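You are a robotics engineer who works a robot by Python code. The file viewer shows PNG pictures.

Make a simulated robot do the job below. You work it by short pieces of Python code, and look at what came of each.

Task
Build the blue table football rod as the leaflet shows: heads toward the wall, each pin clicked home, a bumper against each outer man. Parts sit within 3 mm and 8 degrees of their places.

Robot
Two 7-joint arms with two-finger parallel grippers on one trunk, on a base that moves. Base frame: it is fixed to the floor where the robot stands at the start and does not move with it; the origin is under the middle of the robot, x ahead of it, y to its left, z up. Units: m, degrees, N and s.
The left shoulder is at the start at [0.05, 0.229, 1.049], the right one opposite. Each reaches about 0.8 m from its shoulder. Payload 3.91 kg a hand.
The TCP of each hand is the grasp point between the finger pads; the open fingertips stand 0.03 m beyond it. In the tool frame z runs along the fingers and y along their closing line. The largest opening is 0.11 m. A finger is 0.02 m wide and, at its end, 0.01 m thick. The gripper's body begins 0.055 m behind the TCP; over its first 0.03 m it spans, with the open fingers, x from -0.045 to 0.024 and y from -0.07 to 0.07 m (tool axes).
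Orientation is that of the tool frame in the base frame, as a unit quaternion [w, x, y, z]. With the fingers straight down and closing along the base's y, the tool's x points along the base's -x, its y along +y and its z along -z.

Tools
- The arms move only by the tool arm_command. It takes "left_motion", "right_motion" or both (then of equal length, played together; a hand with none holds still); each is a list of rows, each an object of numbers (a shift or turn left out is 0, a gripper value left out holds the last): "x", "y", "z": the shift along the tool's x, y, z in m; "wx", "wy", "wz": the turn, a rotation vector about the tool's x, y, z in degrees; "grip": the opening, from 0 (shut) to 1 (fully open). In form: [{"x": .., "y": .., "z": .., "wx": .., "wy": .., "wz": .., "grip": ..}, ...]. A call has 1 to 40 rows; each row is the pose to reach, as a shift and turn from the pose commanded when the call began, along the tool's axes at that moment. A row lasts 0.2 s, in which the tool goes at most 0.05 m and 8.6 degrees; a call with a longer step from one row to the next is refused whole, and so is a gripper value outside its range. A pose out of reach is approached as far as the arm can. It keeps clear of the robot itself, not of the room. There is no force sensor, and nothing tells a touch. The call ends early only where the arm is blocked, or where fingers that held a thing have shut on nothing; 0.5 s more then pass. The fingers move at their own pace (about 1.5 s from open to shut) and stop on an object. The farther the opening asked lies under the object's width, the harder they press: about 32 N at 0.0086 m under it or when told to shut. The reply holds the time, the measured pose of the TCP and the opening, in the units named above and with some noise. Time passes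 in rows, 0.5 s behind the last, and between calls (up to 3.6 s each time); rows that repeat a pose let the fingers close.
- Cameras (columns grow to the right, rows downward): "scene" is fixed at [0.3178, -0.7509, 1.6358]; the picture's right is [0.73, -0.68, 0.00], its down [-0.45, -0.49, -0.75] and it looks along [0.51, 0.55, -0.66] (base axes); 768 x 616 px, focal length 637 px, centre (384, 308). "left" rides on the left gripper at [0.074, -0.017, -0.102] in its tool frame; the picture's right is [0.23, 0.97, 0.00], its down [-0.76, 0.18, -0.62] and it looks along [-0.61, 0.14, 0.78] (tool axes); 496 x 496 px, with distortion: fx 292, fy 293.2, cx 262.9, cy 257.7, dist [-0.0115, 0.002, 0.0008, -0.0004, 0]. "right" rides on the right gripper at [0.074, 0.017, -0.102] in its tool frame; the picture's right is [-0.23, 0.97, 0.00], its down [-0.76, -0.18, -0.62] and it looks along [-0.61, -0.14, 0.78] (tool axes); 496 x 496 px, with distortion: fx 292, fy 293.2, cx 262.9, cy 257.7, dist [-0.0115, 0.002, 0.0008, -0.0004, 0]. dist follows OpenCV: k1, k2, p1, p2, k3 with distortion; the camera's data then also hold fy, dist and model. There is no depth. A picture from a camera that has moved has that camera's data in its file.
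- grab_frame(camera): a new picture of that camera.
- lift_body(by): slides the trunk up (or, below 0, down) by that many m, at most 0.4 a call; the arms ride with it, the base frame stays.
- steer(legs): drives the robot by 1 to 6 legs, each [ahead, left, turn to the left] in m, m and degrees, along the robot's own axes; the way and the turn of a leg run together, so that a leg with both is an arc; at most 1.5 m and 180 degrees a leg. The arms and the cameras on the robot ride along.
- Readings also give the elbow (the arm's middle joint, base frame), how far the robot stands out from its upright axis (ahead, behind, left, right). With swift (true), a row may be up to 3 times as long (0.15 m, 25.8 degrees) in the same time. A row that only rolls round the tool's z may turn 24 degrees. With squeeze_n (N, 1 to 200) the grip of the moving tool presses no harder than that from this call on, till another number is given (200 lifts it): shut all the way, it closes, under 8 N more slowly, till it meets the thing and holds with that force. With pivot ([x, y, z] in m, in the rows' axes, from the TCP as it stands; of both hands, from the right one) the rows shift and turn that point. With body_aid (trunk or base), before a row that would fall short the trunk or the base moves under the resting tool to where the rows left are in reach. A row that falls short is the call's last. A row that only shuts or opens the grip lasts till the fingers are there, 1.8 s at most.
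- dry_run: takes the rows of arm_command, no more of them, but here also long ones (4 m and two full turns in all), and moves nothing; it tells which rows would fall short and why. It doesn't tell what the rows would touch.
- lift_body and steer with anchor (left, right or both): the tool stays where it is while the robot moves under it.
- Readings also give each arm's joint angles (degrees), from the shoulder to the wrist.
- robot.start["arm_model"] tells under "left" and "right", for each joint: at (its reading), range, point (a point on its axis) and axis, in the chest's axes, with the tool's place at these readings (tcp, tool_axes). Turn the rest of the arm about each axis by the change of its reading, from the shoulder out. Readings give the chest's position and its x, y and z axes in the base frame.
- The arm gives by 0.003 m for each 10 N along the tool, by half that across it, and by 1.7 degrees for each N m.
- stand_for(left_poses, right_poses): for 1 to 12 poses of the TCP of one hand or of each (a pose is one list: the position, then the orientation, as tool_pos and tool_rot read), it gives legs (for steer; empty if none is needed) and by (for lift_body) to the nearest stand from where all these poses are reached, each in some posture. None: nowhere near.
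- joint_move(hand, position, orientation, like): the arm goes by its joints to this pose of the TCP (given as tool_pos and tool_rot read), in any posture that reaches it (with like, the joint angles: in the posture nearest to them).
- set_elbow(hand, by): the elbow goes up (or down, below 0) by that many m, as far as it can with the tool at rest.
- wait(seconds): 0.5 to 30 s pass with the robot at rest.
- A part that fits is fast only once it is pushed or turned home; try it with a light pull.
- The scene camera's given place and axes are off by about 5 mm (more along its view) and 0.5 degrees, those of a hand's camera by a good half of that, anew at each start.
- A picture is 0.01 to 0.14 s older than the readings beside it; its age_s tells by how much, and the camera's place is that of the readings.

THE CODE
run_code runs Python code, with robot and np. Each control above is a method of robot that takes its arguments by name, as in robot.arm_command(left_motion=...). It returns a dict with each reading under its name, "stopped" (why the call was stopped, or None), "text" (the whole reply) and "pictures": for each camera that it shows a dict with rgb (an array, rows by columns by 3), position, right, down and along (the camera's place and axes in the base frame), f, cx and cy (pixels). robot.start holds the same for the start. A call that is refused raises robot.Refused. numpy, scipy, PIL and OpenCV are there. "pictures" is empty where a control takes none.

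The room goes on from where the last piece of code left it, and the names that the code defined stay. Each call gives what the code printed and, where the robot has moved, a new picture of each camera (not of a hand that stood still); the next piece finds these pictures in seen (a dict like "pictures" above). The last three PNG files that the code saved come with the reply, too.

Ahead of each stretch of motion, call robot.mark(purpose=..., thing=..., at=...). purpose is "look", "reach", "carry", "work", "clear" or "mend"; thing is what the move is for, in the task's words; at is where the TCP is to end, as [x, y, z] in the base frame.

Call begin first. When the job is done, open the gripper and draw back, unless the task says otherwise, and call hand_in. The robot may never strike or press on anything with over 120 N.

Request:
begin()

```text
The code runs in /workdir/runs/start0.
clock: 0.0
left_tool_pos: [0.5268, 0.2627, 1.0938]
left_tool_rot: [0.0, 0.0, 1.0, 0.0]
left_finger_gap: 0.1101
left_joint angles: [112.8, 36.1, -83.8, 66.4, 100.0, -115.2, 33.6]
left_elbow: [0.2931, 0.3972, 1.1533]
right_tool_pos: [0.2439, -0.4104, 1.0329]
right_tool_rot: [0.0, 0.0, 1.0, -0.001]
right_finger_gap: 0.1099
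right_joint angles: [53.5, 109.0, -23.0, 125.3, -61.2, 108.2, -152.3]
right_elbow: [-0.0145, -0.5262, 1.1213]
trunk travel left (down, up): [-0.269, 0.234]
robot x, y, heading: [-0.0004, -0.0016, 0.0]
stands out: [0.574, 0.295, 0.459, 0.594]
chest position: [-0.001, 0.0007, 1.0494]
chest axes: [[1.0, 0.0, 0.0], [0.0, 1.0, 0.0], [0.0, 0.0, 1.0]]
at 0 s; pictures: scene, right, left
```

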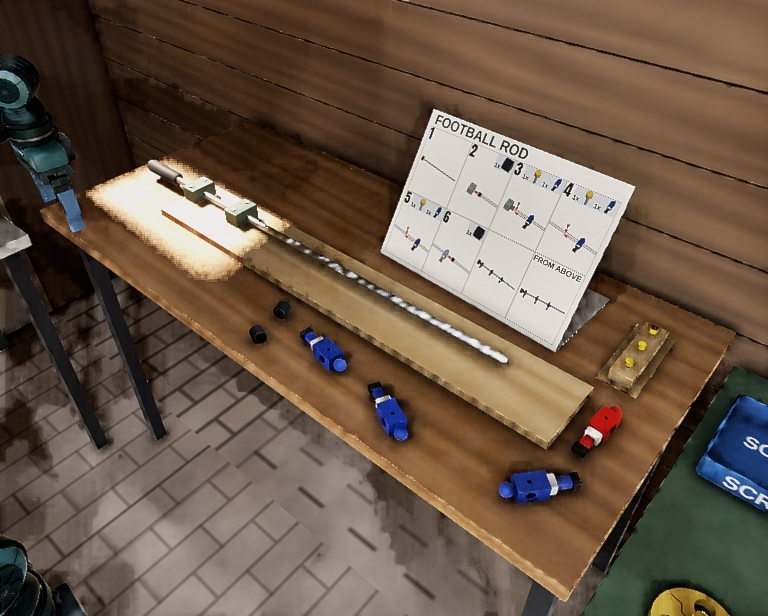

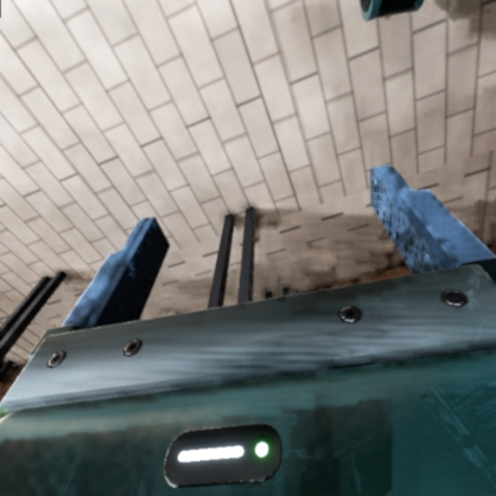

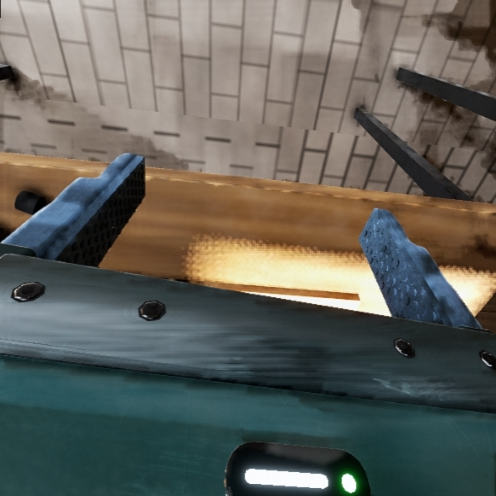

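```python
from PIL import Image
import cv2, json
s=robot.start
print({k:v for k,v in s.items() if k not in('pictures','text')})
P=s['pictures']
print({k:(v if k!='rgb' else v.shape) for k,v in P['scene'].items()})
print({k:(v if k!='rgb' else v.shape) for k,v in P['left'].items()})
def crop(img,box,sc,name):
    im=Image.fromarray(img).crop(box); im=im.resize((im.width*sc,im.height*sc),Image.BICUBIC); im.save(name)
fr=[robot.grab_frame(camera='scene') for i in range(4)]
print(fr[0].keys())
ims=[f['pictures']['scene']['rgb'].astype(float) for f in fr]
print([np.abs(ims[0]-i).mean() for i in ims])
S=np.mean(ims,0).astype(np.uint8)
crop(S,(370,95,650,365),4,'a.png')
crop(S,(230,280,440,460),5,'b.png')
crop(S,(470,300,700,530),5,'c.png')
```

```text
{'stopped': None, 'clock': 0.0, 'left_tool_pos': [0.5268, 0.2627, 1.0938], 'left_tool_rot': [0.0, 0.0, 1.0, 0.0], 'left_finger_gap': 0.1101, 'left_joint angles': [112.8, 36.1, -83.8, 66.4, 100.0, -115.2, 33.6], 'left_elbow': [0.2931, 0.3972, 1.1533], 'right_tool_pos': [0.2439, -0.4104, 1.0329], 'right_tool_rot': [0.0, 0.0, 1.0, -0.001], 'right_finger_gap': 0.1099, 'right_joint angles': [53.5, 109.0, -23.0, 125.3, -61.2, 108.2, -152.3], 'right_elbow': [-0.0145, -0.5262, 1.1213], 'trunk travel left (down, up)': [-0.269, 0.234], 'robot x, y, heading': [-0.0004, -0.0016, 0.0], 'stands out': [0.574, 0.295, 0.459, 0.594], 'chest position': [-0.001, 0.0007, 1.0494], 'chest axes': [[1.0, 0.0, 0.0], [0.0, 1.0, 0.0], [0.0, 0.0, 1.0]], 'arm_model': {'left': {'at': [112.85, 36.11, -83.8, 66.43, 99.99, -115.17, 33.59], 'range': [[-66.0, 170.0], [-23.0, 147.0], [-147.0, 147.0], [2.0, 144.0], [-164.0, 164.0], [-115.0, 115.0], [-172.0, 172.0]], 'point': [[0.05, 0.1646, 0.0], [0.05, 0.229, 0.0], [0.1192, 0.2838, 0.0292], [0.2908, 0.3956, 0.1038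], [0.3728, 0.3648, 0.1477], [0.5267, 0.2627, 0.2345], [0.5267, 0.2627, 0.1795]], 'axis': [[0.0, -1.0, 0.0], [-0.3883, 0.0, 0.9216], [-0.7446, -0.5893, -0.3137], [0.4446, -0.0873, -0.8914], [-0.7541, 0.5006, -0.4251], [-0.5531, -0.8331, 0.0002], [0.0002, 0.0001, 1.0]], 'slides': [False, False, False, False, False, False, False], 'tcp': [0.5266, 0.2626, 0.0445], 'tool_axes': [[-1.0, -0.0001, 0.0002], [-0.0001, 1.0, -0.0001], [-0.0002, -0.0001, -1.0]]}, 'right': {'at': [53.52, 108.99, -23.04, 125.25, -61.18, 108.25, -152.3], 'range': [[-66.0, 170.0], [-23.0, 147.0], [-147.0, 147.0], [2.0, 144.0], [-164.0, 164.0], [-115.0, 115.0], [-172.0, 172.0]], 'point': [[0.05, -0.1646, 0.0], [0.05, -0.229, 0.0], [0.0257, -0.3169, 0.018], [-0.0142, -0.5247, 0.0704], [0.072, -0.4992, 0.1096], [0.2435, -0.4091, 0.1734], [0.2435, -0.4091, 0.1184]], 'axis': [[0.0, -1.0, 0.0], [-0.5945, 0.0, -0.8041], [-0.2616, -0.9456, 0.1934], [-0.4669, 0.2994, 0.8321], [0.8408, 0.4418, 0.3129], [-0.4651, 0.8853, -0.0002], [-0.0001, -0.0003, -1.0]], 'slides': [False, False, False, False, False, False, False], 'tcp': [0.2435, -0.4091, -0.0166], 'tool_axes': [[-1.0, -0.0002, 0.0001], [-0.0002, 1.0, -0.0003], [-0.0001, -0.0003, -1.0]]}}}
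{'position': array([ 0.3178, -0.7509,  1.6358]), 'right': array([ 0.7348, -0.6783,  0.    ]), 'down': array([-0.4504, -0.4879, -0.7477]), 'along': array([ 0.5072,  0.5494, -0.664 ]), 'f': 636.7, 'cx': 384.0, 'cy': 308.0, 'age_s': 0.069, 'rgb': (616, 768, 3)}
{'position': array([0.4519, 0.2454, 1.194 ]), 'right': array([-2.281e-01,  9.736e-01,  2.000e-04]), 'down': array([0.7612, 0.1782, 0.6235]), 'along': array([ 0.607 ,  0.1424, -0.7818]), 'f': 292.0, 'cx': 262.9, 'cy': 257.7, 'fy': 293.2, 'dist': array([-0.0115,  0.002 ,  0.0008, -0.0004,  0.    ]), 'model': 'radial', 'age_s': 0.045, 'rgb': (496, 496, 3)}
dict_keys(['stopped', 'text', 'taken', 'pictures'])
[np.float64(0.0), np.float64(0.7988415122204184), np.float64(0.7985145822059885), np.float64(0.7974562872023809)]
at 0 s; pictures: a.png, b.png, c.png
```

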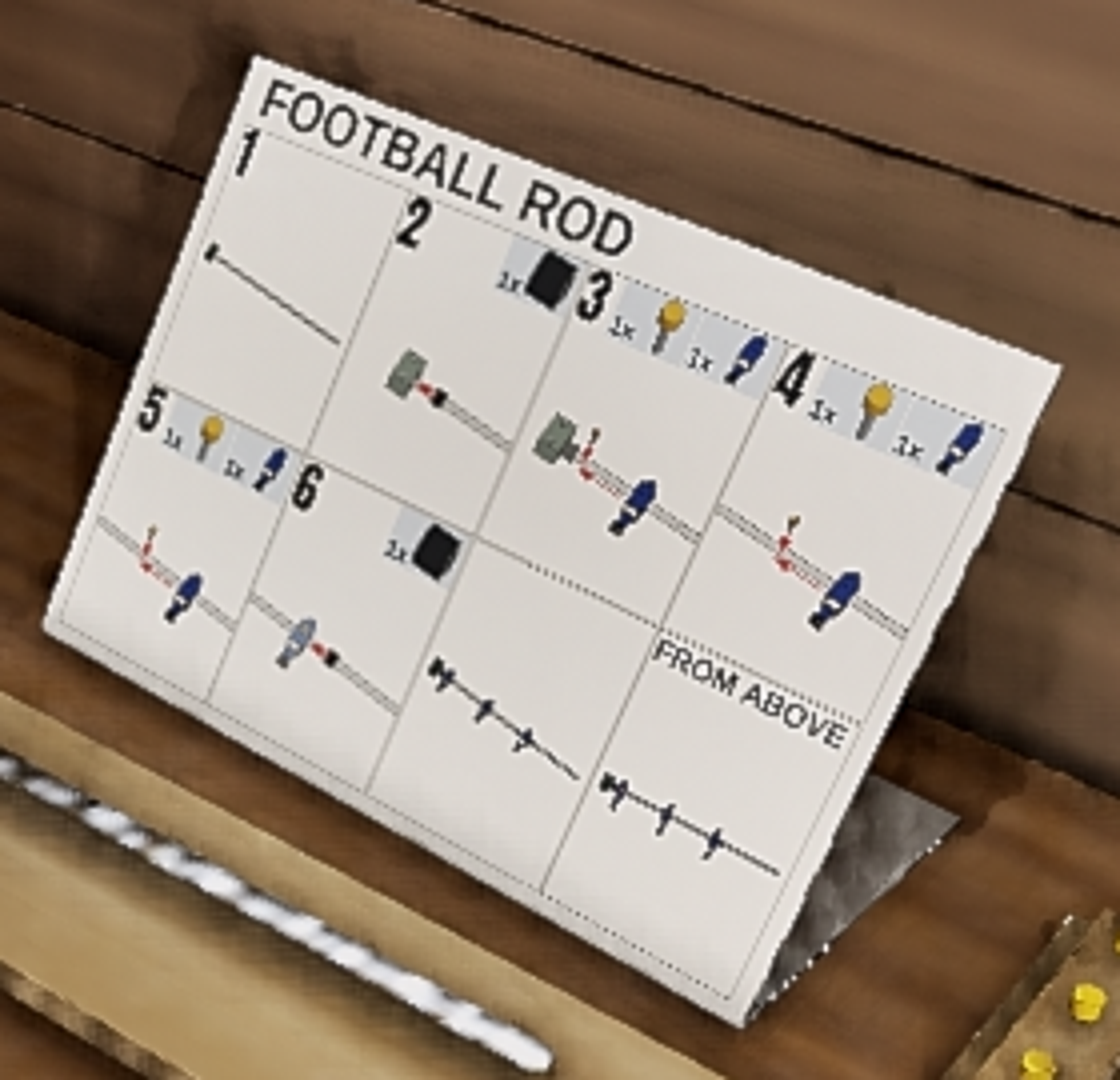

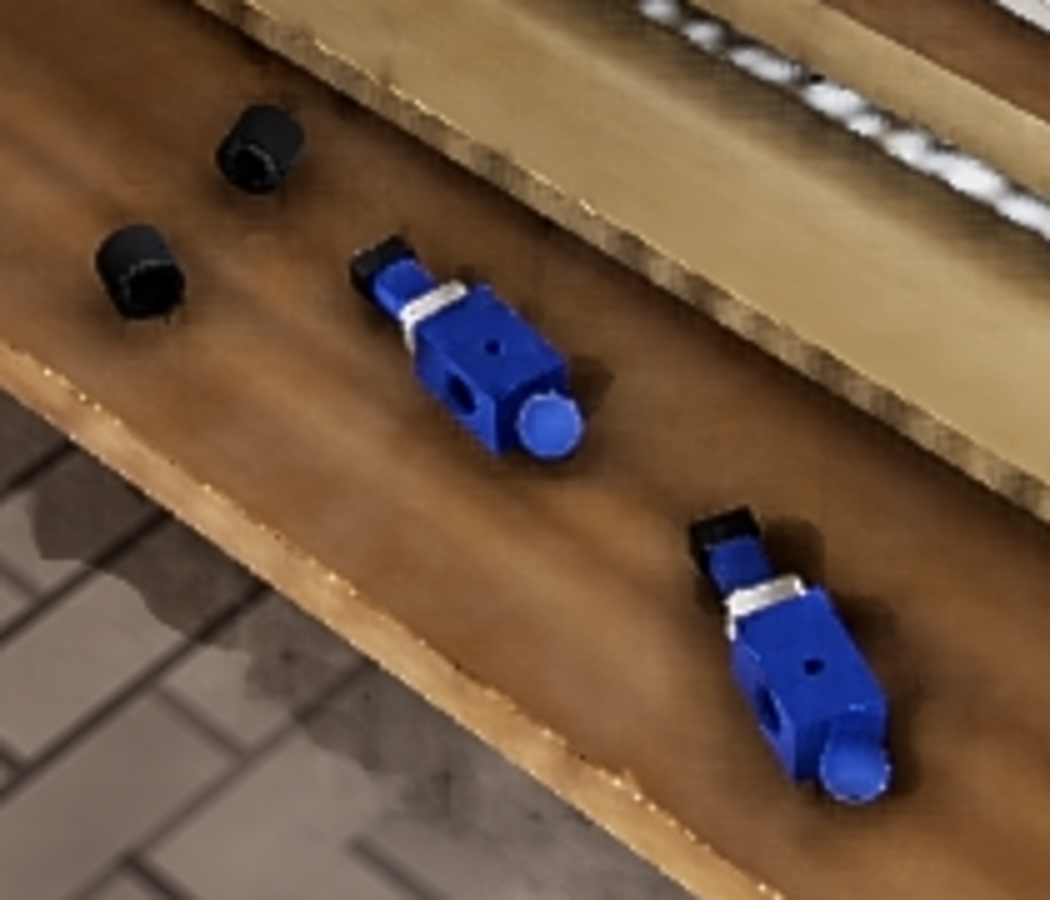

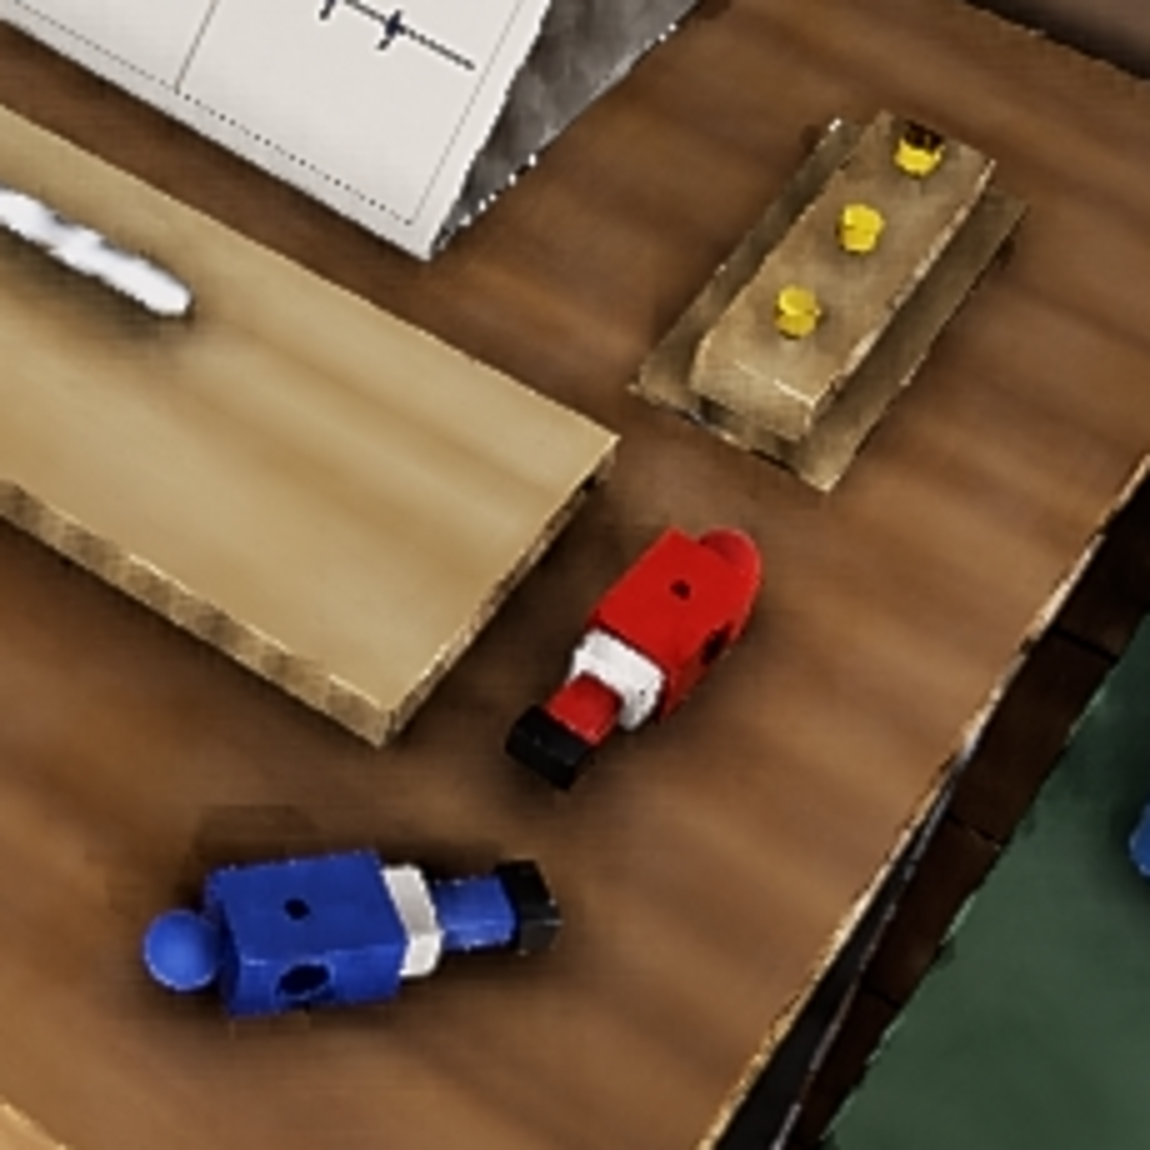

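```python
fr=[robot.grab_frame(camera='scene') for i in range(8)]
ims=[f['pictures']['scene']['rgb'].astype(float) for f in fr]
S=np.mean(ims,0).round().astype(np.uint8); S0=S.copy()
crop(S,(130,140,330,290),6,'a.png')
crop(S,(300,230,530,380),5,'b.png')
src=np.float32([[433,109],[635,187],[556,351],[381,252]])
dst=np.float32([[0,0],[1400,0],[1400,990],[0,990]])
H=cv2.getPerspectiveTransform(src,dst)
Image.fromarray(cv2.warpPerspective(S,H,(1400,990),flags=cv2.INTER_CUBIC)).save('c.png')
```

```text
at 0 s; pictures: a.png, b.png, c.png
```

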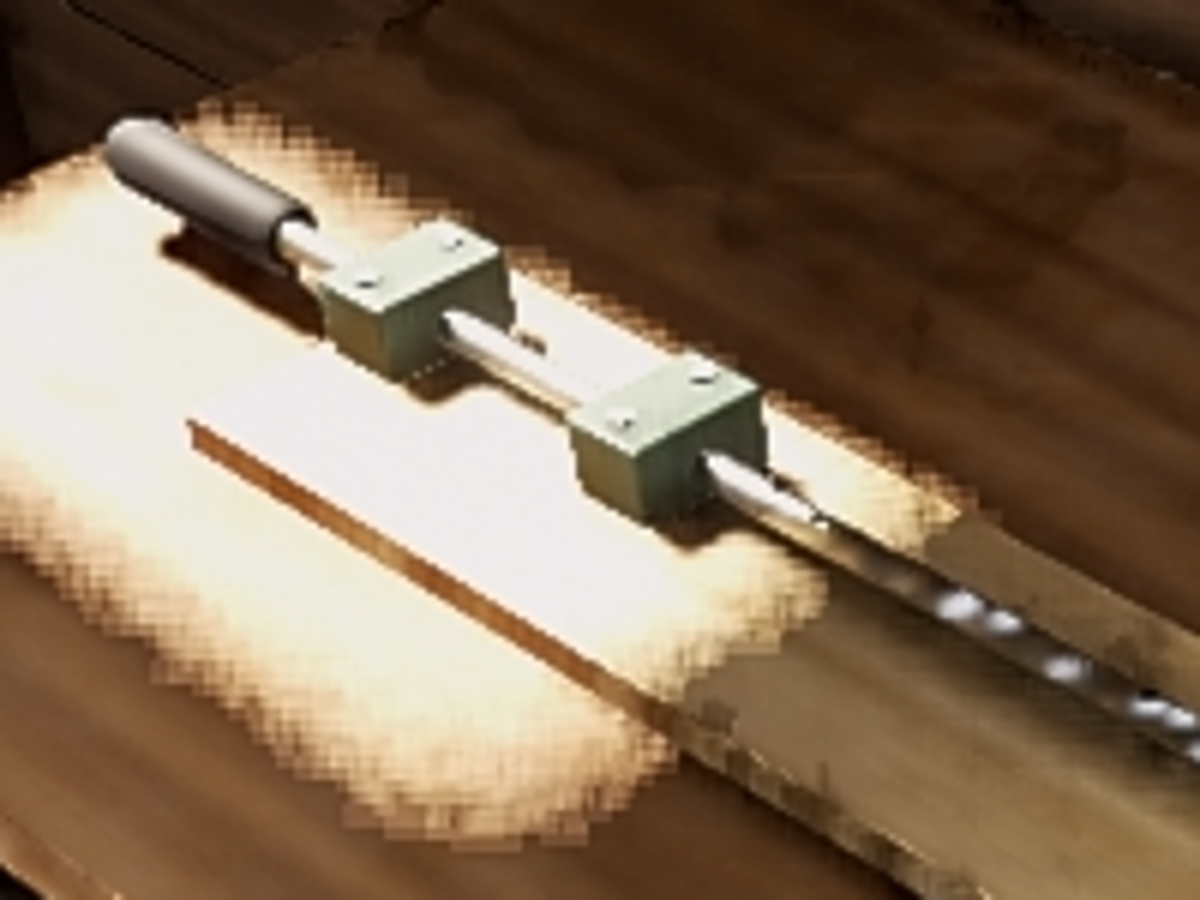

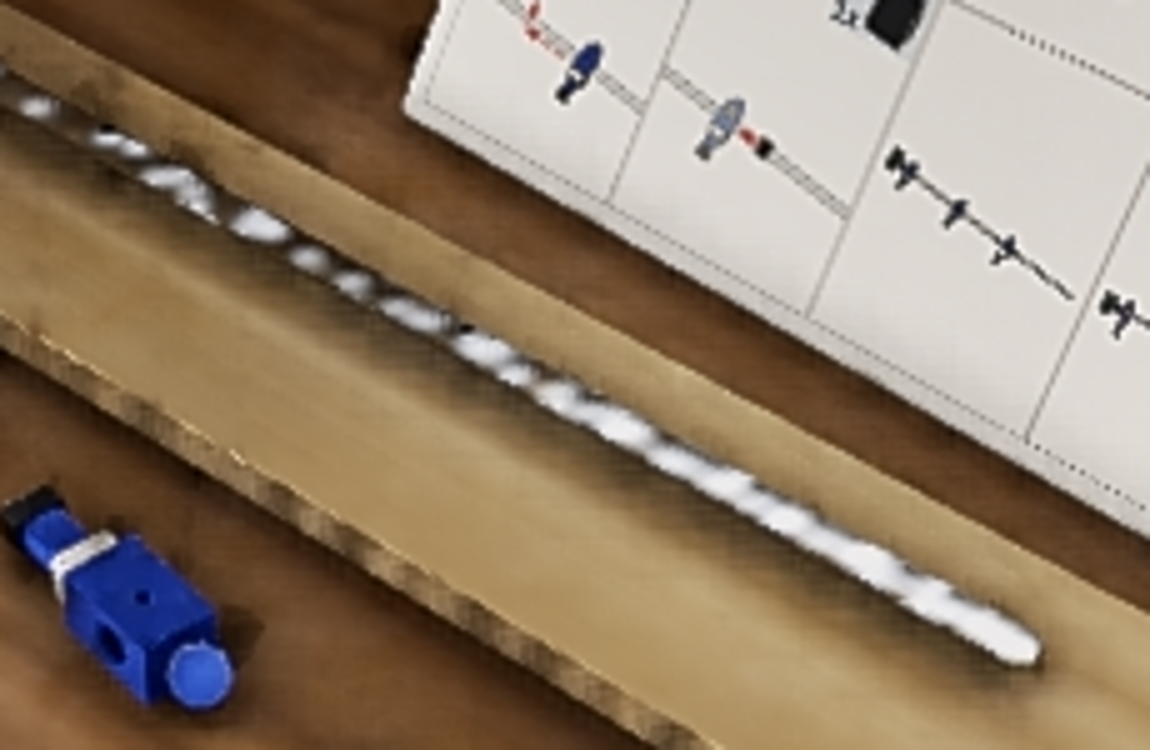

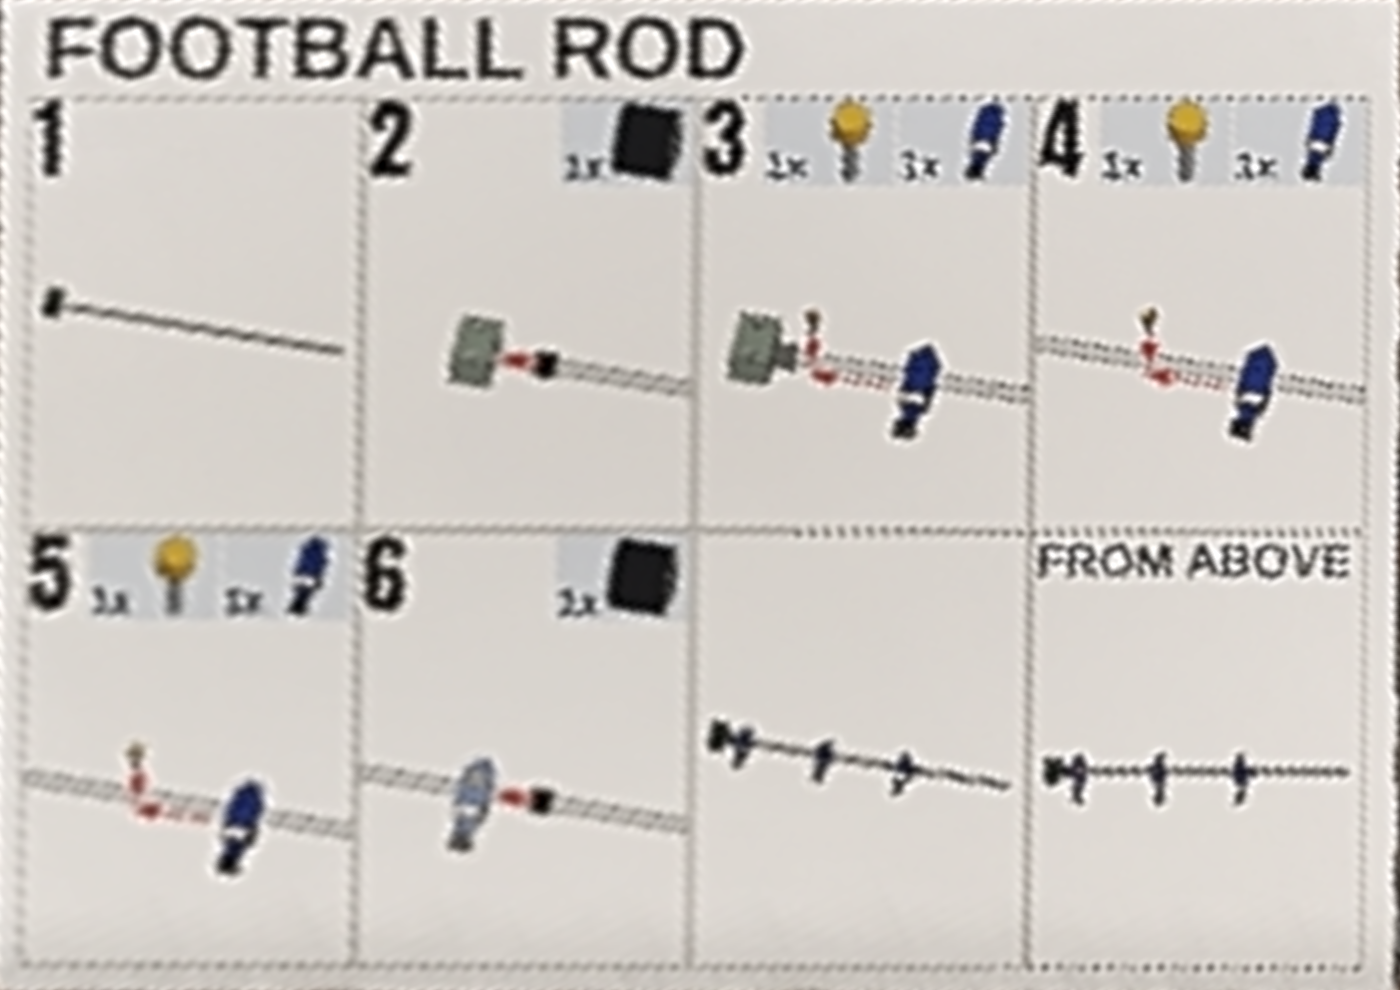

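```python
from scipy.spatial.transform import Rotation as Rot
def grab(cam,n=3):
    fr=[robot.grab_frame(camera=cam)['pictures'][cam] for i in range(n)]
    p=dict(fr[-1]); p['rgb']=np.mean([f['rgb'].astype(float) for f in fr],0).round().astype(np.uint8)
    for k in('position','right','down','along'): p[k]=np.mean([f[k] for f in fr],0)
    return p
def Kd(p):
    K=np.array([[p['f'],0,p['cx']],[0,p.get('fy',p['f']),p['cy']],[0,0,1.]])
    return K,np.array(p.get('dist',np.zeros(5)),float)
def Rc(p):
    M=np.array([p['right'],p['down'],p['along']],float).T
    u,s_,vt=np.linalg.svd(M); return u@vt
def ray(p,uv):
    K,d=Kd(p); n=cv2.undistortPoints(np.array([[uv]],float),K,d)[0,0]
    v=Rc(p)@np.array([n[0],n[1],1.]); return np.array(p['position'],float),v/np.linalg.norm(v)
def onz(p,uv,z):
    o,v=ray(p,uv); return o+v*(z-o[2])/v[2]
def proj(p,X):
    X=np.atleast_2d(np.array(X,float)); K,d=Kd(p)
    Xc=(X-p['position'])@Rc(p)
    return cv2.projectPoints(Xc,np.zeros(3),np.zeros(3),K,d)[0][:,0]
def tri(obs):
    A=np.zeros((3,3));b=np.zeros(3)
    for p,uv in obs:
        o,v=ray(p,uv);M=np.eye(3)-np.outer(v,v);A+=M;b+=M@o
    X=np.linalg.solve(A,b)
    return X,[ (proj(p,X)[0]-uv).round(1) for p,uv in obs]
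def cropg(img,box,sc,name,step=10,pts=None,gamma=1.0):
    a=img[box[1]:box[3],box[0]:box[2]]
    if gamma!=1: a=(255*(a/255.)**gamma).astype(np.uint8)
    a=cv2.resize(a,None,fx=sc,fy=sc,interpolation=cv2.INTER_CUBIC)
    a=np.ascontiguousarray(a)
    for u in range((box[0]//step+1)*step,box[2],step):
        x=int((u-box[0]+.5)*sc); cv2.line(a,(x,0),(x,8),(0,255,0),1); cv2.putText(a,str(u),(x-12,20),0,0.4,(0,255,0),1)
    for v in range((box[1]//step+1)*step,box[3],step):
        y=int((v-box[1]+.5)*sc); cv2.line(a,(0,y),(8,y),(0,255,0),1); cv2.putText(a,str(v),(10,y+4),0,0.4,(0,255,0),1)
    if pts is not None:
        for u,v in pts:
            cv2.circle(a,(int((u-box[0]+.5)*sc),int((v-box[1]+.5)*sc)),1,(255,0,255),-1)
    Image.fromarray(a).save(name)
np.set_printoptions(precision=4,suppress=True)
SC0=grab('scene',8); L0=grab('left',4); R0=grab('right',4)
cropg(L0['rgb'],(0,140,120,260),8,'a.png')
cropg(L0['rgb'],(240,240,400,330),7,'b.png')
cropg(R0['rgb'],(180,180,440,320),4,'c.png',20)
print(tri([(L0,(29,203)),(SC0,(258,334))]))
print(tri([(L0,(360,300)),(SC0,(161,210))]))
```

```text
(array([ 0.6989, -0.0089,  0.857 ]), [array([0. , 2.8]), array([-1.2,  1.7])])
(array([0.7797, 0.4971, 0.8408]), [array([0. , 0.2]), array([-0. ,  0.2])])
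at 0 s; pictures: a.png, b.png, c.png
```

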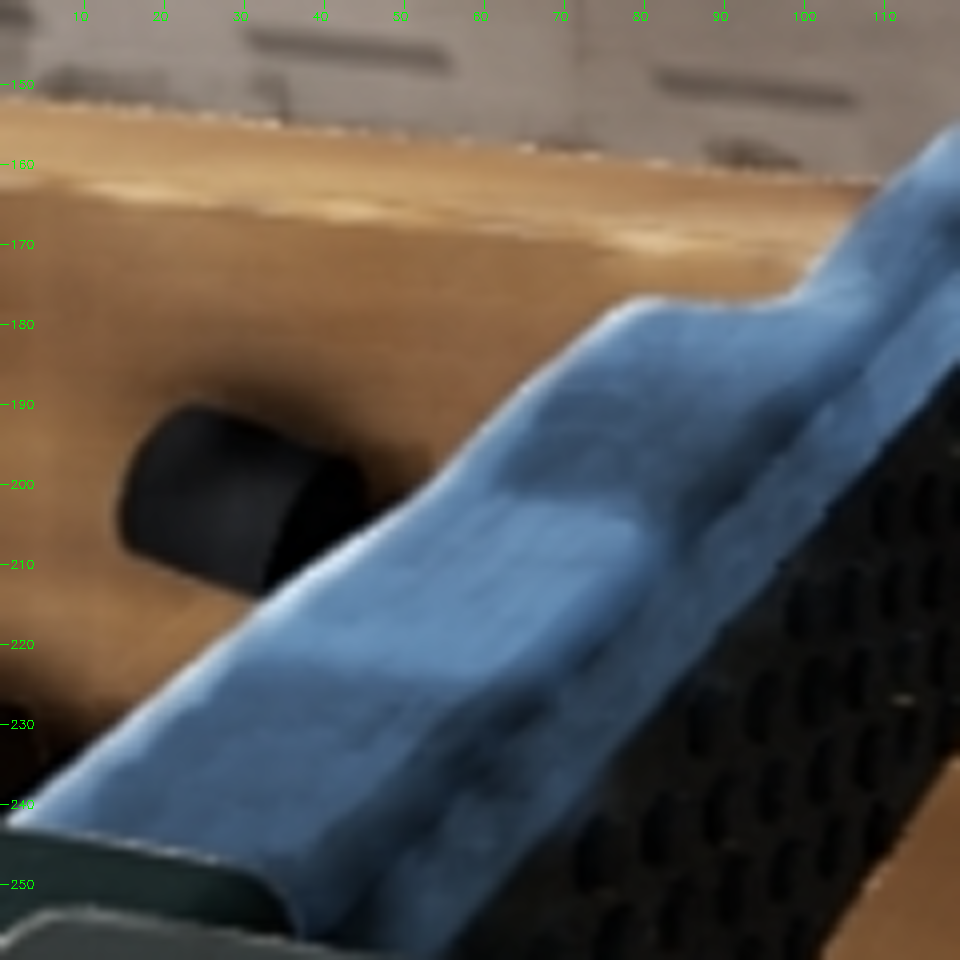

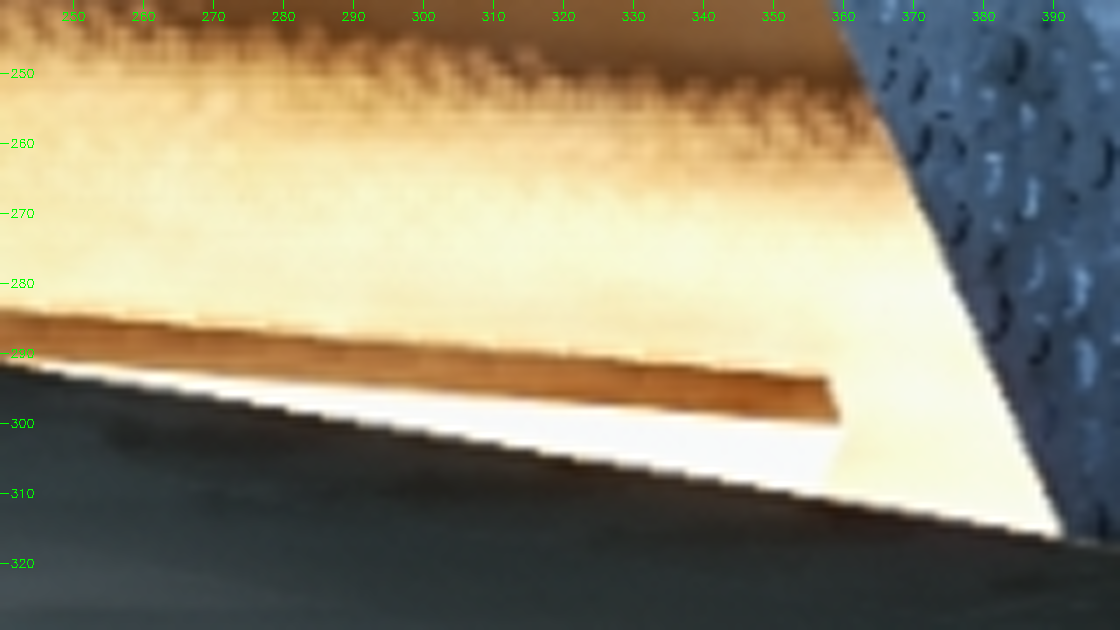

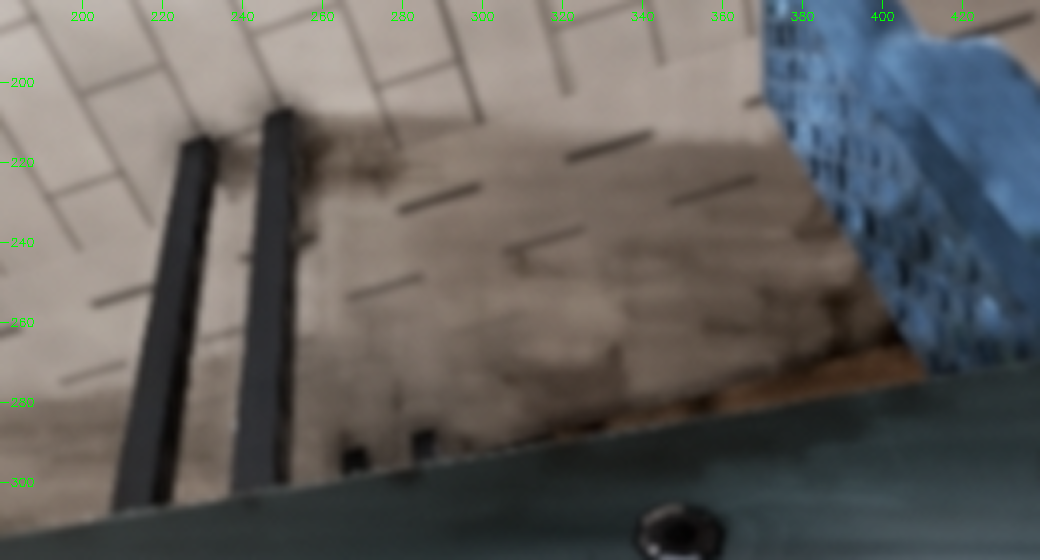

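```python
def ortho(p,z,xr,yr,res,name,step=0.05,gamma=1.0,pts=None):
    # picture: up = +x, left = +y
    xs=np.arange(xr[1],xr[0],-res); ys=np.arange(yr[1],yr[0],-res)
    Y,X=np.meshgrid(ys,xs); Pt=np.stack([X,Y,np.full_like(X,z)],-1).reshape(-1,3)
    Xc=(Pt-p['position'])@Rc(p); K,d=Kd(p)
    x=Xc[:,0]/Xc[:,2];y=Xc[:,1]/Xc[:,2];r2=x*x+y*y
    k=1+d[0]*r2+d[1]*r2*r2
    xd=x*k+2*d[2]*x*y+d[3]*(r2+2*x*x); yd=y*k+d[2]*(r2+2*y*y)+2*d[3]*x*y
    u=(K[0,0]*xd+K[0,2]).reshape(X.shape).astype(np.float32); v=(K[1,1]*yd+K[1,2]).reshape(X.shape).astype(np.float32)
    a=cv2.remap(p['rgb'],u,v,cv2.INTER_CUBIC)
    if gamma!=1: a=(255*(a/255.)**gamma).astype(np.uint8)
    for xx in np.arange(np.ceil(xr[0]/step)*step,xr[1],step):
        r=int(round((xr[1]-xx)/res)); cv2.putText(a,'%.3f'%xx,(2,r+4),0,0.4,(0,255,0),1)
        for yy in np.arange(np.ceil(yr[0]/step)*step,yr[1],step):
            c=int(round((yr[1]-yy)/res)); cv2.drawMarker(a,(c,r),(0,255,0),0,5,1)
    for yy in np.arange(np.ceil(yr[0]/step)*step,yr[1],step):
        c=int(round((yr[1]-yy)/res)); cv2.putText(a,'%.3f'%yy,(c-20,12),0,0.4,(0,255,0),1)
    if pts is not None:
        for q in pts: cv2.circle(a,(int(round((yr[1]-q[1])/res)),int(round((xr[1]-q[0])/res))),1,(255,0,255),-1)
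    if name: Image.fromarray(a).save(name)
    return a
ortho(SC0,0.85,(0.55,1.3),(-0.7,0.8),0.001,'a.png',0.1)
for n,uv,z in [('tip',(506,360),0.875),('blk',(247,216),0.875),('b1',(258,334),.85),('b2',(282,310),.85),('m1',(328,349),.865),('m2',(392,413),.865),('m3',(529,481),.865),('p1',(629,361),.88),('p2',(642,344),.88),('p3',(654,328),.88),('h1',(267,226),.882),('h2',(321,256),.882),('h3',(392,296),.882)]:
    print(n,onz(SC0,uv,z))
```

```text
tip [ 0.9591 -0.3526  0.875 ]
blk [0.8845 0.2971 0.875 ]
b1 [0.7063 0.     0.85  ]
b2 [0.7754 0.0233 0.85  ]
m1 [ 0.7654 -0.1257  0.865 ]
m2 [ 0.7507 -0.3001  0.865 ]
m3 [ 0.8086 -0.5177  0.865 ]
p1 [ 1.1008 -0.493   0.88  ]
p2 [ 1.1519 -0.4866  0.88  ]
p3 [ 1.2024 -0.48    0.88  ]
h1 [0.889  0.2275 0.882 ]
h2 [0.907  0.0697 0.882 ]
h3 [ 0.9266 -0.1129  0.882 ]
at 0 s; pictures: a.png
```

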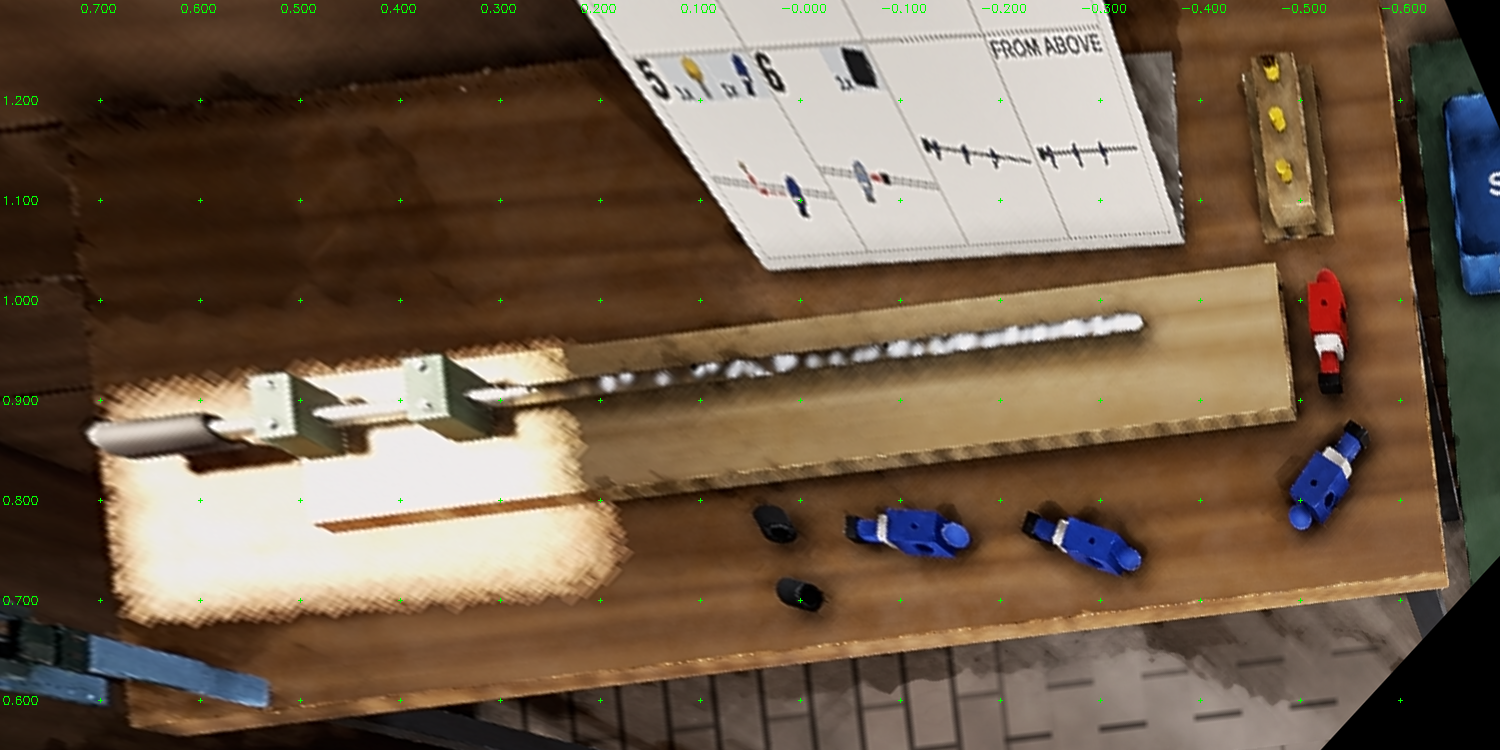

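```python
for i in range(4):
    g=robot.grab_frame(camera='right'); p=g['pictures']['right']; print(p['position'],p['along'],p['right'])
print(g['text'],g['taken'])
for z in (0,0.1,0.2,0.3): print(z,onz(R0,(365,20),z),onz(R0,(420,8),z))
cropg(SC0['rgb'],(215,190,285,245),14,'a.png',5,gamma=1.5)
cropg(SC0['rgb'],(490,455,590,515),11,'b.png',5,gamma=0.7)
cropg(SC0['rgb'],(240,292,305,352),14,'c.png',5,gamma=0.5)
```

```text
[ 0.1699 -0.3918  1.1346] [ 0.607  -0.1431 -0.7817] [ 0.229   0.9734 -0.0004]
[ 0.1699 -0.3918  1.1346] [ 0.607  -0.1431 -0.7817] [ 0.229   0.9734 -0.0004]
[ 0.1699 -0.3918  1.1346] [ 0.607  -0.1431 -0.7817] [ 0.229   0.9734 -0.0004]
[ 0.1699 -0.3918  1.1346] [ 0.607  -0.1431 -0.7817] [ 0.229   0.9734 -0.0004]
taken 
0 [ 0.2266 -0.087   0.    ] [ 0.2347  0.0736 -0.    ]
0.1 [ 0.2216 -0.1139  0.1   ] [0.229  0.0326 0.1   ]
0.2 [ 0.2166 -0.1407  0.2   ] [ 0.2233 -0.0084  0.2   ]
0.3 [ 0.2116 -0.1676  0.3   ] [ 0.2176 -0.0495  0.3   ]
at 0 s; pictures: a.png, b.png, c.png
```

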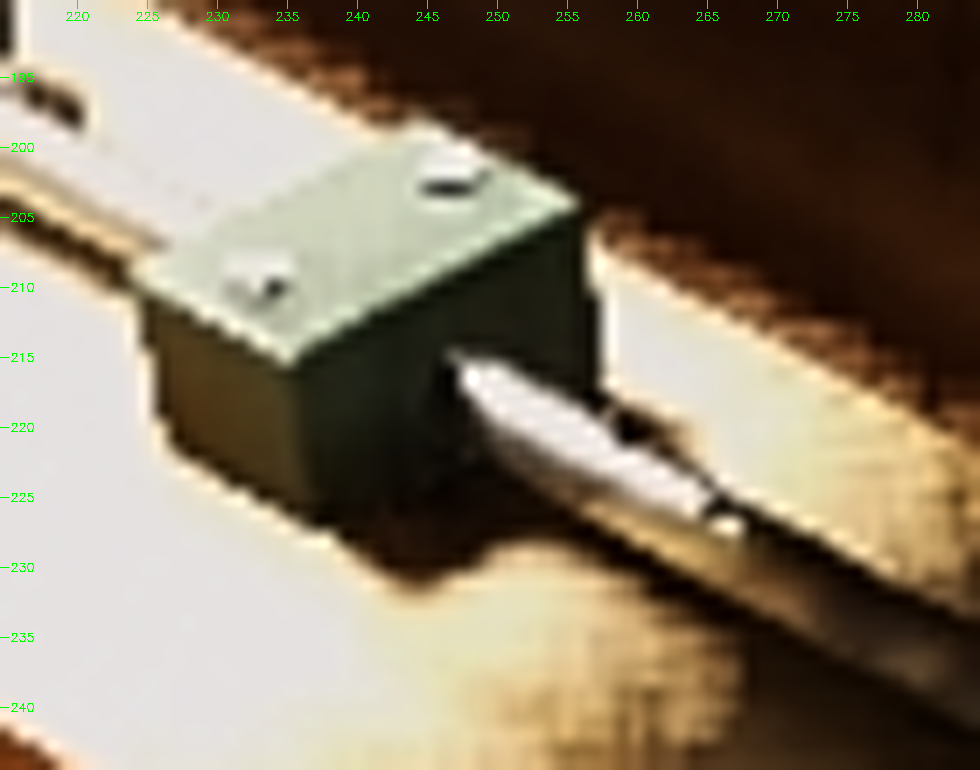

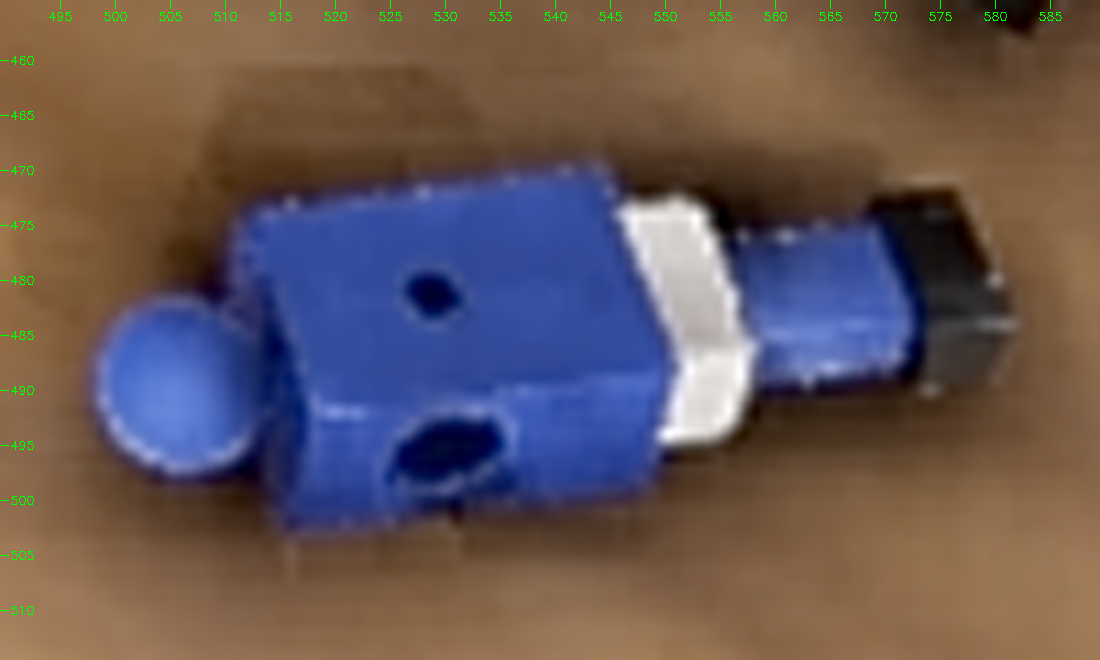

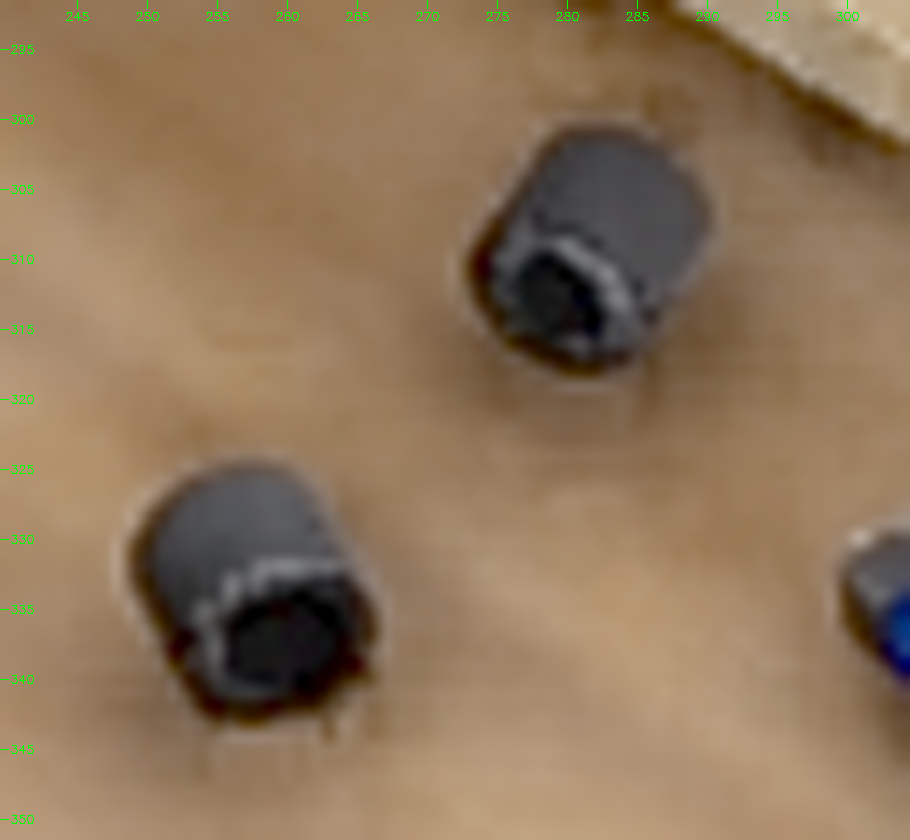

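```python
zt=0.868
c=[onz(SC0,uv,zt) for uv in [(512,473.5),(544.5,469.5),(551,488),(518,492),(529,481.3)]]
print('len',np.linalg.norm(c[0]-c[1]),np.linalg.norm(c[3]-c[2]),'wid',np.linalg.norm(c[1]-c[2]),np.linalg.norm(c[0]-c[3]),'hole from feet end',np.linalg.norm(c[4]-(c[1]+c[2])/2))
def drop(p,X,uv):
    zs=np.arange(0,0.1,0.0002); e=[np.linalg.norm(proj(p,X-[0,0,z])[0]-uv) for z in zs]; return zs[np.argmin(e)],min(e)
print('thick',drop(SC0,c[3],(515.5,503)))
b=onz(SC0,(235.3,215.5),0.89);b2=onz(SC0,(256,204),0.89);print(b,b2,np.linalg.norm(b-b2),drop(SC0,b,(237,227.3)),drop(SC0,(b+b2)/2,(246.8,217.3)))
print('foot',onz(SC0,(581,484),zt-.004)-c[4],onz(SC0,(576,471.5),zt-.004)-c[4])
from scipy.optimize import least_squares
AM=robot.start['arm_model']
def fk(h,q):
    m=AM[h]; R=np.eye(3);t=np.zeros(3);pts=[]
    for i in range(7):
        a=np.array(m['axis'][i]);a/=np.linalg.norm(a);p=np.array(m['point'][i])
        pts.append(R@p+t)
        Ri=Rot.from_rotvec(a*np.radians(q[i]-m['at'][i])).as_matrix()
        t=R@(p-Ri@p)+t;R=R@Ri
    return R@np.array(m['tcp'])+t,R@np.array(m['tool_axes']).T,pts
def Rz(a): return Rot.from_euler('z',a,degrees=True).as_matrix()
def Ry(a): return Rot.from_euler('y',a,degrees=True).as_matrix()
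def Rx(a): return Rot.from_euler('x',a,degrees=True).as_matrix()
def tool(c,t=0):
    # c: azimuth of tool +x (camera side); t: fingers lean toward the camera side (wrist away from it)
    return Rz(c)@np.diag([1.,-1,-1])@Ry(t)
def ik(h,p,R,base,zc,q0=None,marg=3):
    B=Rz(base[2]); pc=B.T@(np.array(p)-[base[0],base[1],zc]); Rc_=B.T@R
    lo,hi=np.array(AM[h]['range']).T; lo=lo+marg;hi=hi-marg; lo[3]=15
    def f(q):
        a,b,_=fk(h,q); return np.r_[(a-pc)*1000,Rot.from_matrix(b.T@Rc_).as_rotvec()*300]
    best=None
    seeds=[q0] if q0 is not None else [[60,30,0,60,0,0,0],[90,40,-60,60,-80,70,0],[90,40,-60,60,80,-70,0],[90,40,-60,60,-80,70,-120],[90,40,-60,60,-80,70,120]]
    for s_ in seeds:
        r=least_squares(f,np.clip(s_,lo+.01,hi-.01),bounds=(lo,hi),max_nfev=60)
        if best is None or r.cost<best.cost-1e-3: best=r
    return best.x.round(0),round(np.sqrt(2*best.cost),1)
TH=6.3
def T(X,Y,z=0): return Rz(TH)@np.array([X,Y,z])
q0=[80,40,-60,60,-80,70,0]
for bx,by in [(0.38,-0.03),(0.42,-0.03)]:
  for zc in (1.15,1.25):
    base=[*T(bx,by)[:2],TH]; print(bx,by,zc)
    for n,p,R in [('b1',T(.70,-.078,.87),tool(90,20)),('tipB',T(.913,-.50,.89),tool(96,20)),('endB',T(.913,.17,.89),tool(96,20)),('m1',T(.747,-.18,.87),tool(-93,20)),('tipM',T(.885,-.49,.89),tool(6,20)),('endM',T(.885,.15,.89),tool(6,20)),('p1',T(1.03,-.61,.91),tool(6,30))]:
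        print('  ',n,*ik('right',p,R,base,zc,q0))
```

```text
len 0.04735918649757831 0.0468646750931559 wid 0.03003784296307267 0.029772352107825764 hole from feet end 0.027171393691308655
thick (np.float64(0.027600000000000003), np.float64(0.2594401802730367))
[0.8563 0.2948 0.89  ] [0.9138 0.3026 0.89  ] 0.05802836961579509 (np.float64(0.0298), np.float64(0.4614867076121618)) (np.float64(0.019200000000000002), np.float64(0.2655689648530219))
foot [ 0.0523 -0.0506 -0.004 ] [ 0.0643 -0.034  -0.004 ]
0.38 -0.03 1.15
   b1 [  67.   40.  -88.  128. -113.   71.    4.] 0.0
   tipB [  74.   54.  -77.   46.  -77.   87. -100.] 0.0
   endB [ 80. -20. -90.  33. -85.  67. -39.] 12.4
   m1 [  62.   34.  -78.  110. -115.  112.  169.] 28.9
   tipM [  62.   73.  -70.   90. -103.   64.   17.] 0.8
   endM [  78.  -20.  -90.   52. -121.   80.   75.] 5.0
   p1 [  75.   40.  -45.   15. -111.   61.  -33.] 8.2
0.38 -0.03 1.25
   b1 [  53.   38.  -90.  117. -126.   64.   -3.] 2.1
   tipB [  64.   52.  -79.   44.  -75.   75. -104.] 16.7
   endB [ 69. -20. -90.  30. -93.  59. -43.] 28.0
   m1 [  48.   29.  -77.  103. -131.  109.  169.] 0.0
   tipM [  60.   68.  -83.   82. -105.   48.   18.] 0.0
   endM [  65.  -20.  -90.   46. -133.   72.   73.] 16.3
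   p1 [  63.   38.  -36.   15. -113.   51.  -35.] 26.4
0.42 -0.03 1.15
   b1 [  77.   39. -101.  135. -116.   64.   16.] 0.0
   tipB [ 66.  63. -67.  62. -80.  87. -94.] 0.0
   endB [ 77. -11. -86.  55. -96.  68. -25.] 17.8
   m1 [  57.   38.  -75.  117. -116.  112.  169.] 49.9
   tipM [  57.   80.  -68.   99. -104.   62.   20.] 0.3
   endM [  85.  -19. -101.   61. -110.   78.   85.] 0.0
   p1 [ 70.  57. -66.  44. -94.  58. -17.] 6.9
0.42 -0.03 1.25
   b1 [  62.   38. -105.  123. -130.   58.   10.] 2.5
   tipB [  59.   57.  -73.   51.  -76.   76. -103.] 0.0
   endB [ 68. -20. -90.  35. -96.  60. -37.] 6.4
   m1 [  40.   31.  -72.  110. -136.  112.  169.] 9.7
   tipM [  65.   75.  -92.   91. -106.   44.   24.] 0.0
   endM [  63.  -20.  -90.   53. -136.   77.   78.] 3.7
   p1 [ 69.  45. -89.  19. -63.  46. -36.] 0.0
at 0 s; pictures: none, as the robot has not moved
```

```python
robot.mark(purpose='reach',thing='first bumper',at=[0.70,0.0,0.87])
r=robot.lift_body(by=0.10); print(r['text'])
r=robot.steer(legs=[[0.41,0.0,6.7]]); print(r['text']); last=r
V={}
V['s0']=SC0;V['l0']=L0
V['r1']=grab('right');V['l1']=grab('left');V['s1']=grab('scene')
print(V['r1']['position'],V['l1']['position'])
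```

```text
clock: 1.8
left_tool_pos: [0.527, 0.2618, 1.1923]
left_tool_rot: [-0.001, 0.0, 1.0, 0.0]
left_finger_gap: 0.1101
left_joint angles: [112.9, 36.2, -84.0, 66.6, 100.1, -115.0, 33.7]
left_elbow: [0.2916, 0.3957, 1.2518]
right_tool_pos: [0.2444, -0.4089, 1.1312]
right_tool_rot: [0.0, 0.0, 1.0, -0.001]
right_finger_gap: 0.1099
right_joint angles: [53.9, 109.0, -23.5, 125.4, -61.3, 108.2, -152.3]
right_elbow: [-0.0152, -0.5248, 1.2175]
trunk travel left (down, up): [-0.369, 0.134]
robot x, y, heading: [-0.0004, -0.0016, 0.0]
stands out: [0.574, 0.295, 0.46, 0.594]
chest position: [-0.0003, -0.0007, 1.1493]
chest axes: [[1.0, 0.0, -0.0001], [0.0, 1.0, 0.0001], [0.0001, -0.0001, 1.0]]
clock: 4.5
left_tool_pos: [0.8927, 0.3418, 1.1927]
left_tool_rot: [0.0, -0.056, 0.998, 0.0]
left_finger_gap: 0.1101
left_joint angles: [112.9, 36.1, -84.0, 66.5, 100.1, -115.0, 33.6]
left_elbow: [0.6418, 0.4468, 1.2535]
right_tool_pos: [0.6856, -0.3568, 1.1318]
right_tool_rot: [-0.001, -0.056, 0.998, 0.0]
right_finger_gap: 0.1099
right_joint angles: [53.8, 108.9, -23.3, 125.3, -61.2, 108.3, -152.2]
right_elbow: [0.4429, -0.5004, 1.2188]
trunk travel left (down, up): [-0.369, 0.134]
robot x, y, heading: [0.3978, 0.0217, 6.4]
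stands out: [0.574, 0.295, 0.459, 0.594]
chest position: [0.3983, 0.0226, 1.1494]
chest axes: [[0.9937, 0.1117, -0.0002], [-0.1117, 0.9937, 0.0], [0.0002, 0.0, 1.0]]
[ 0.6102 -0.3474  1.2343] [0.8186 0.3174 1.2951]
at 5 s; pictures: scene, right, left
```

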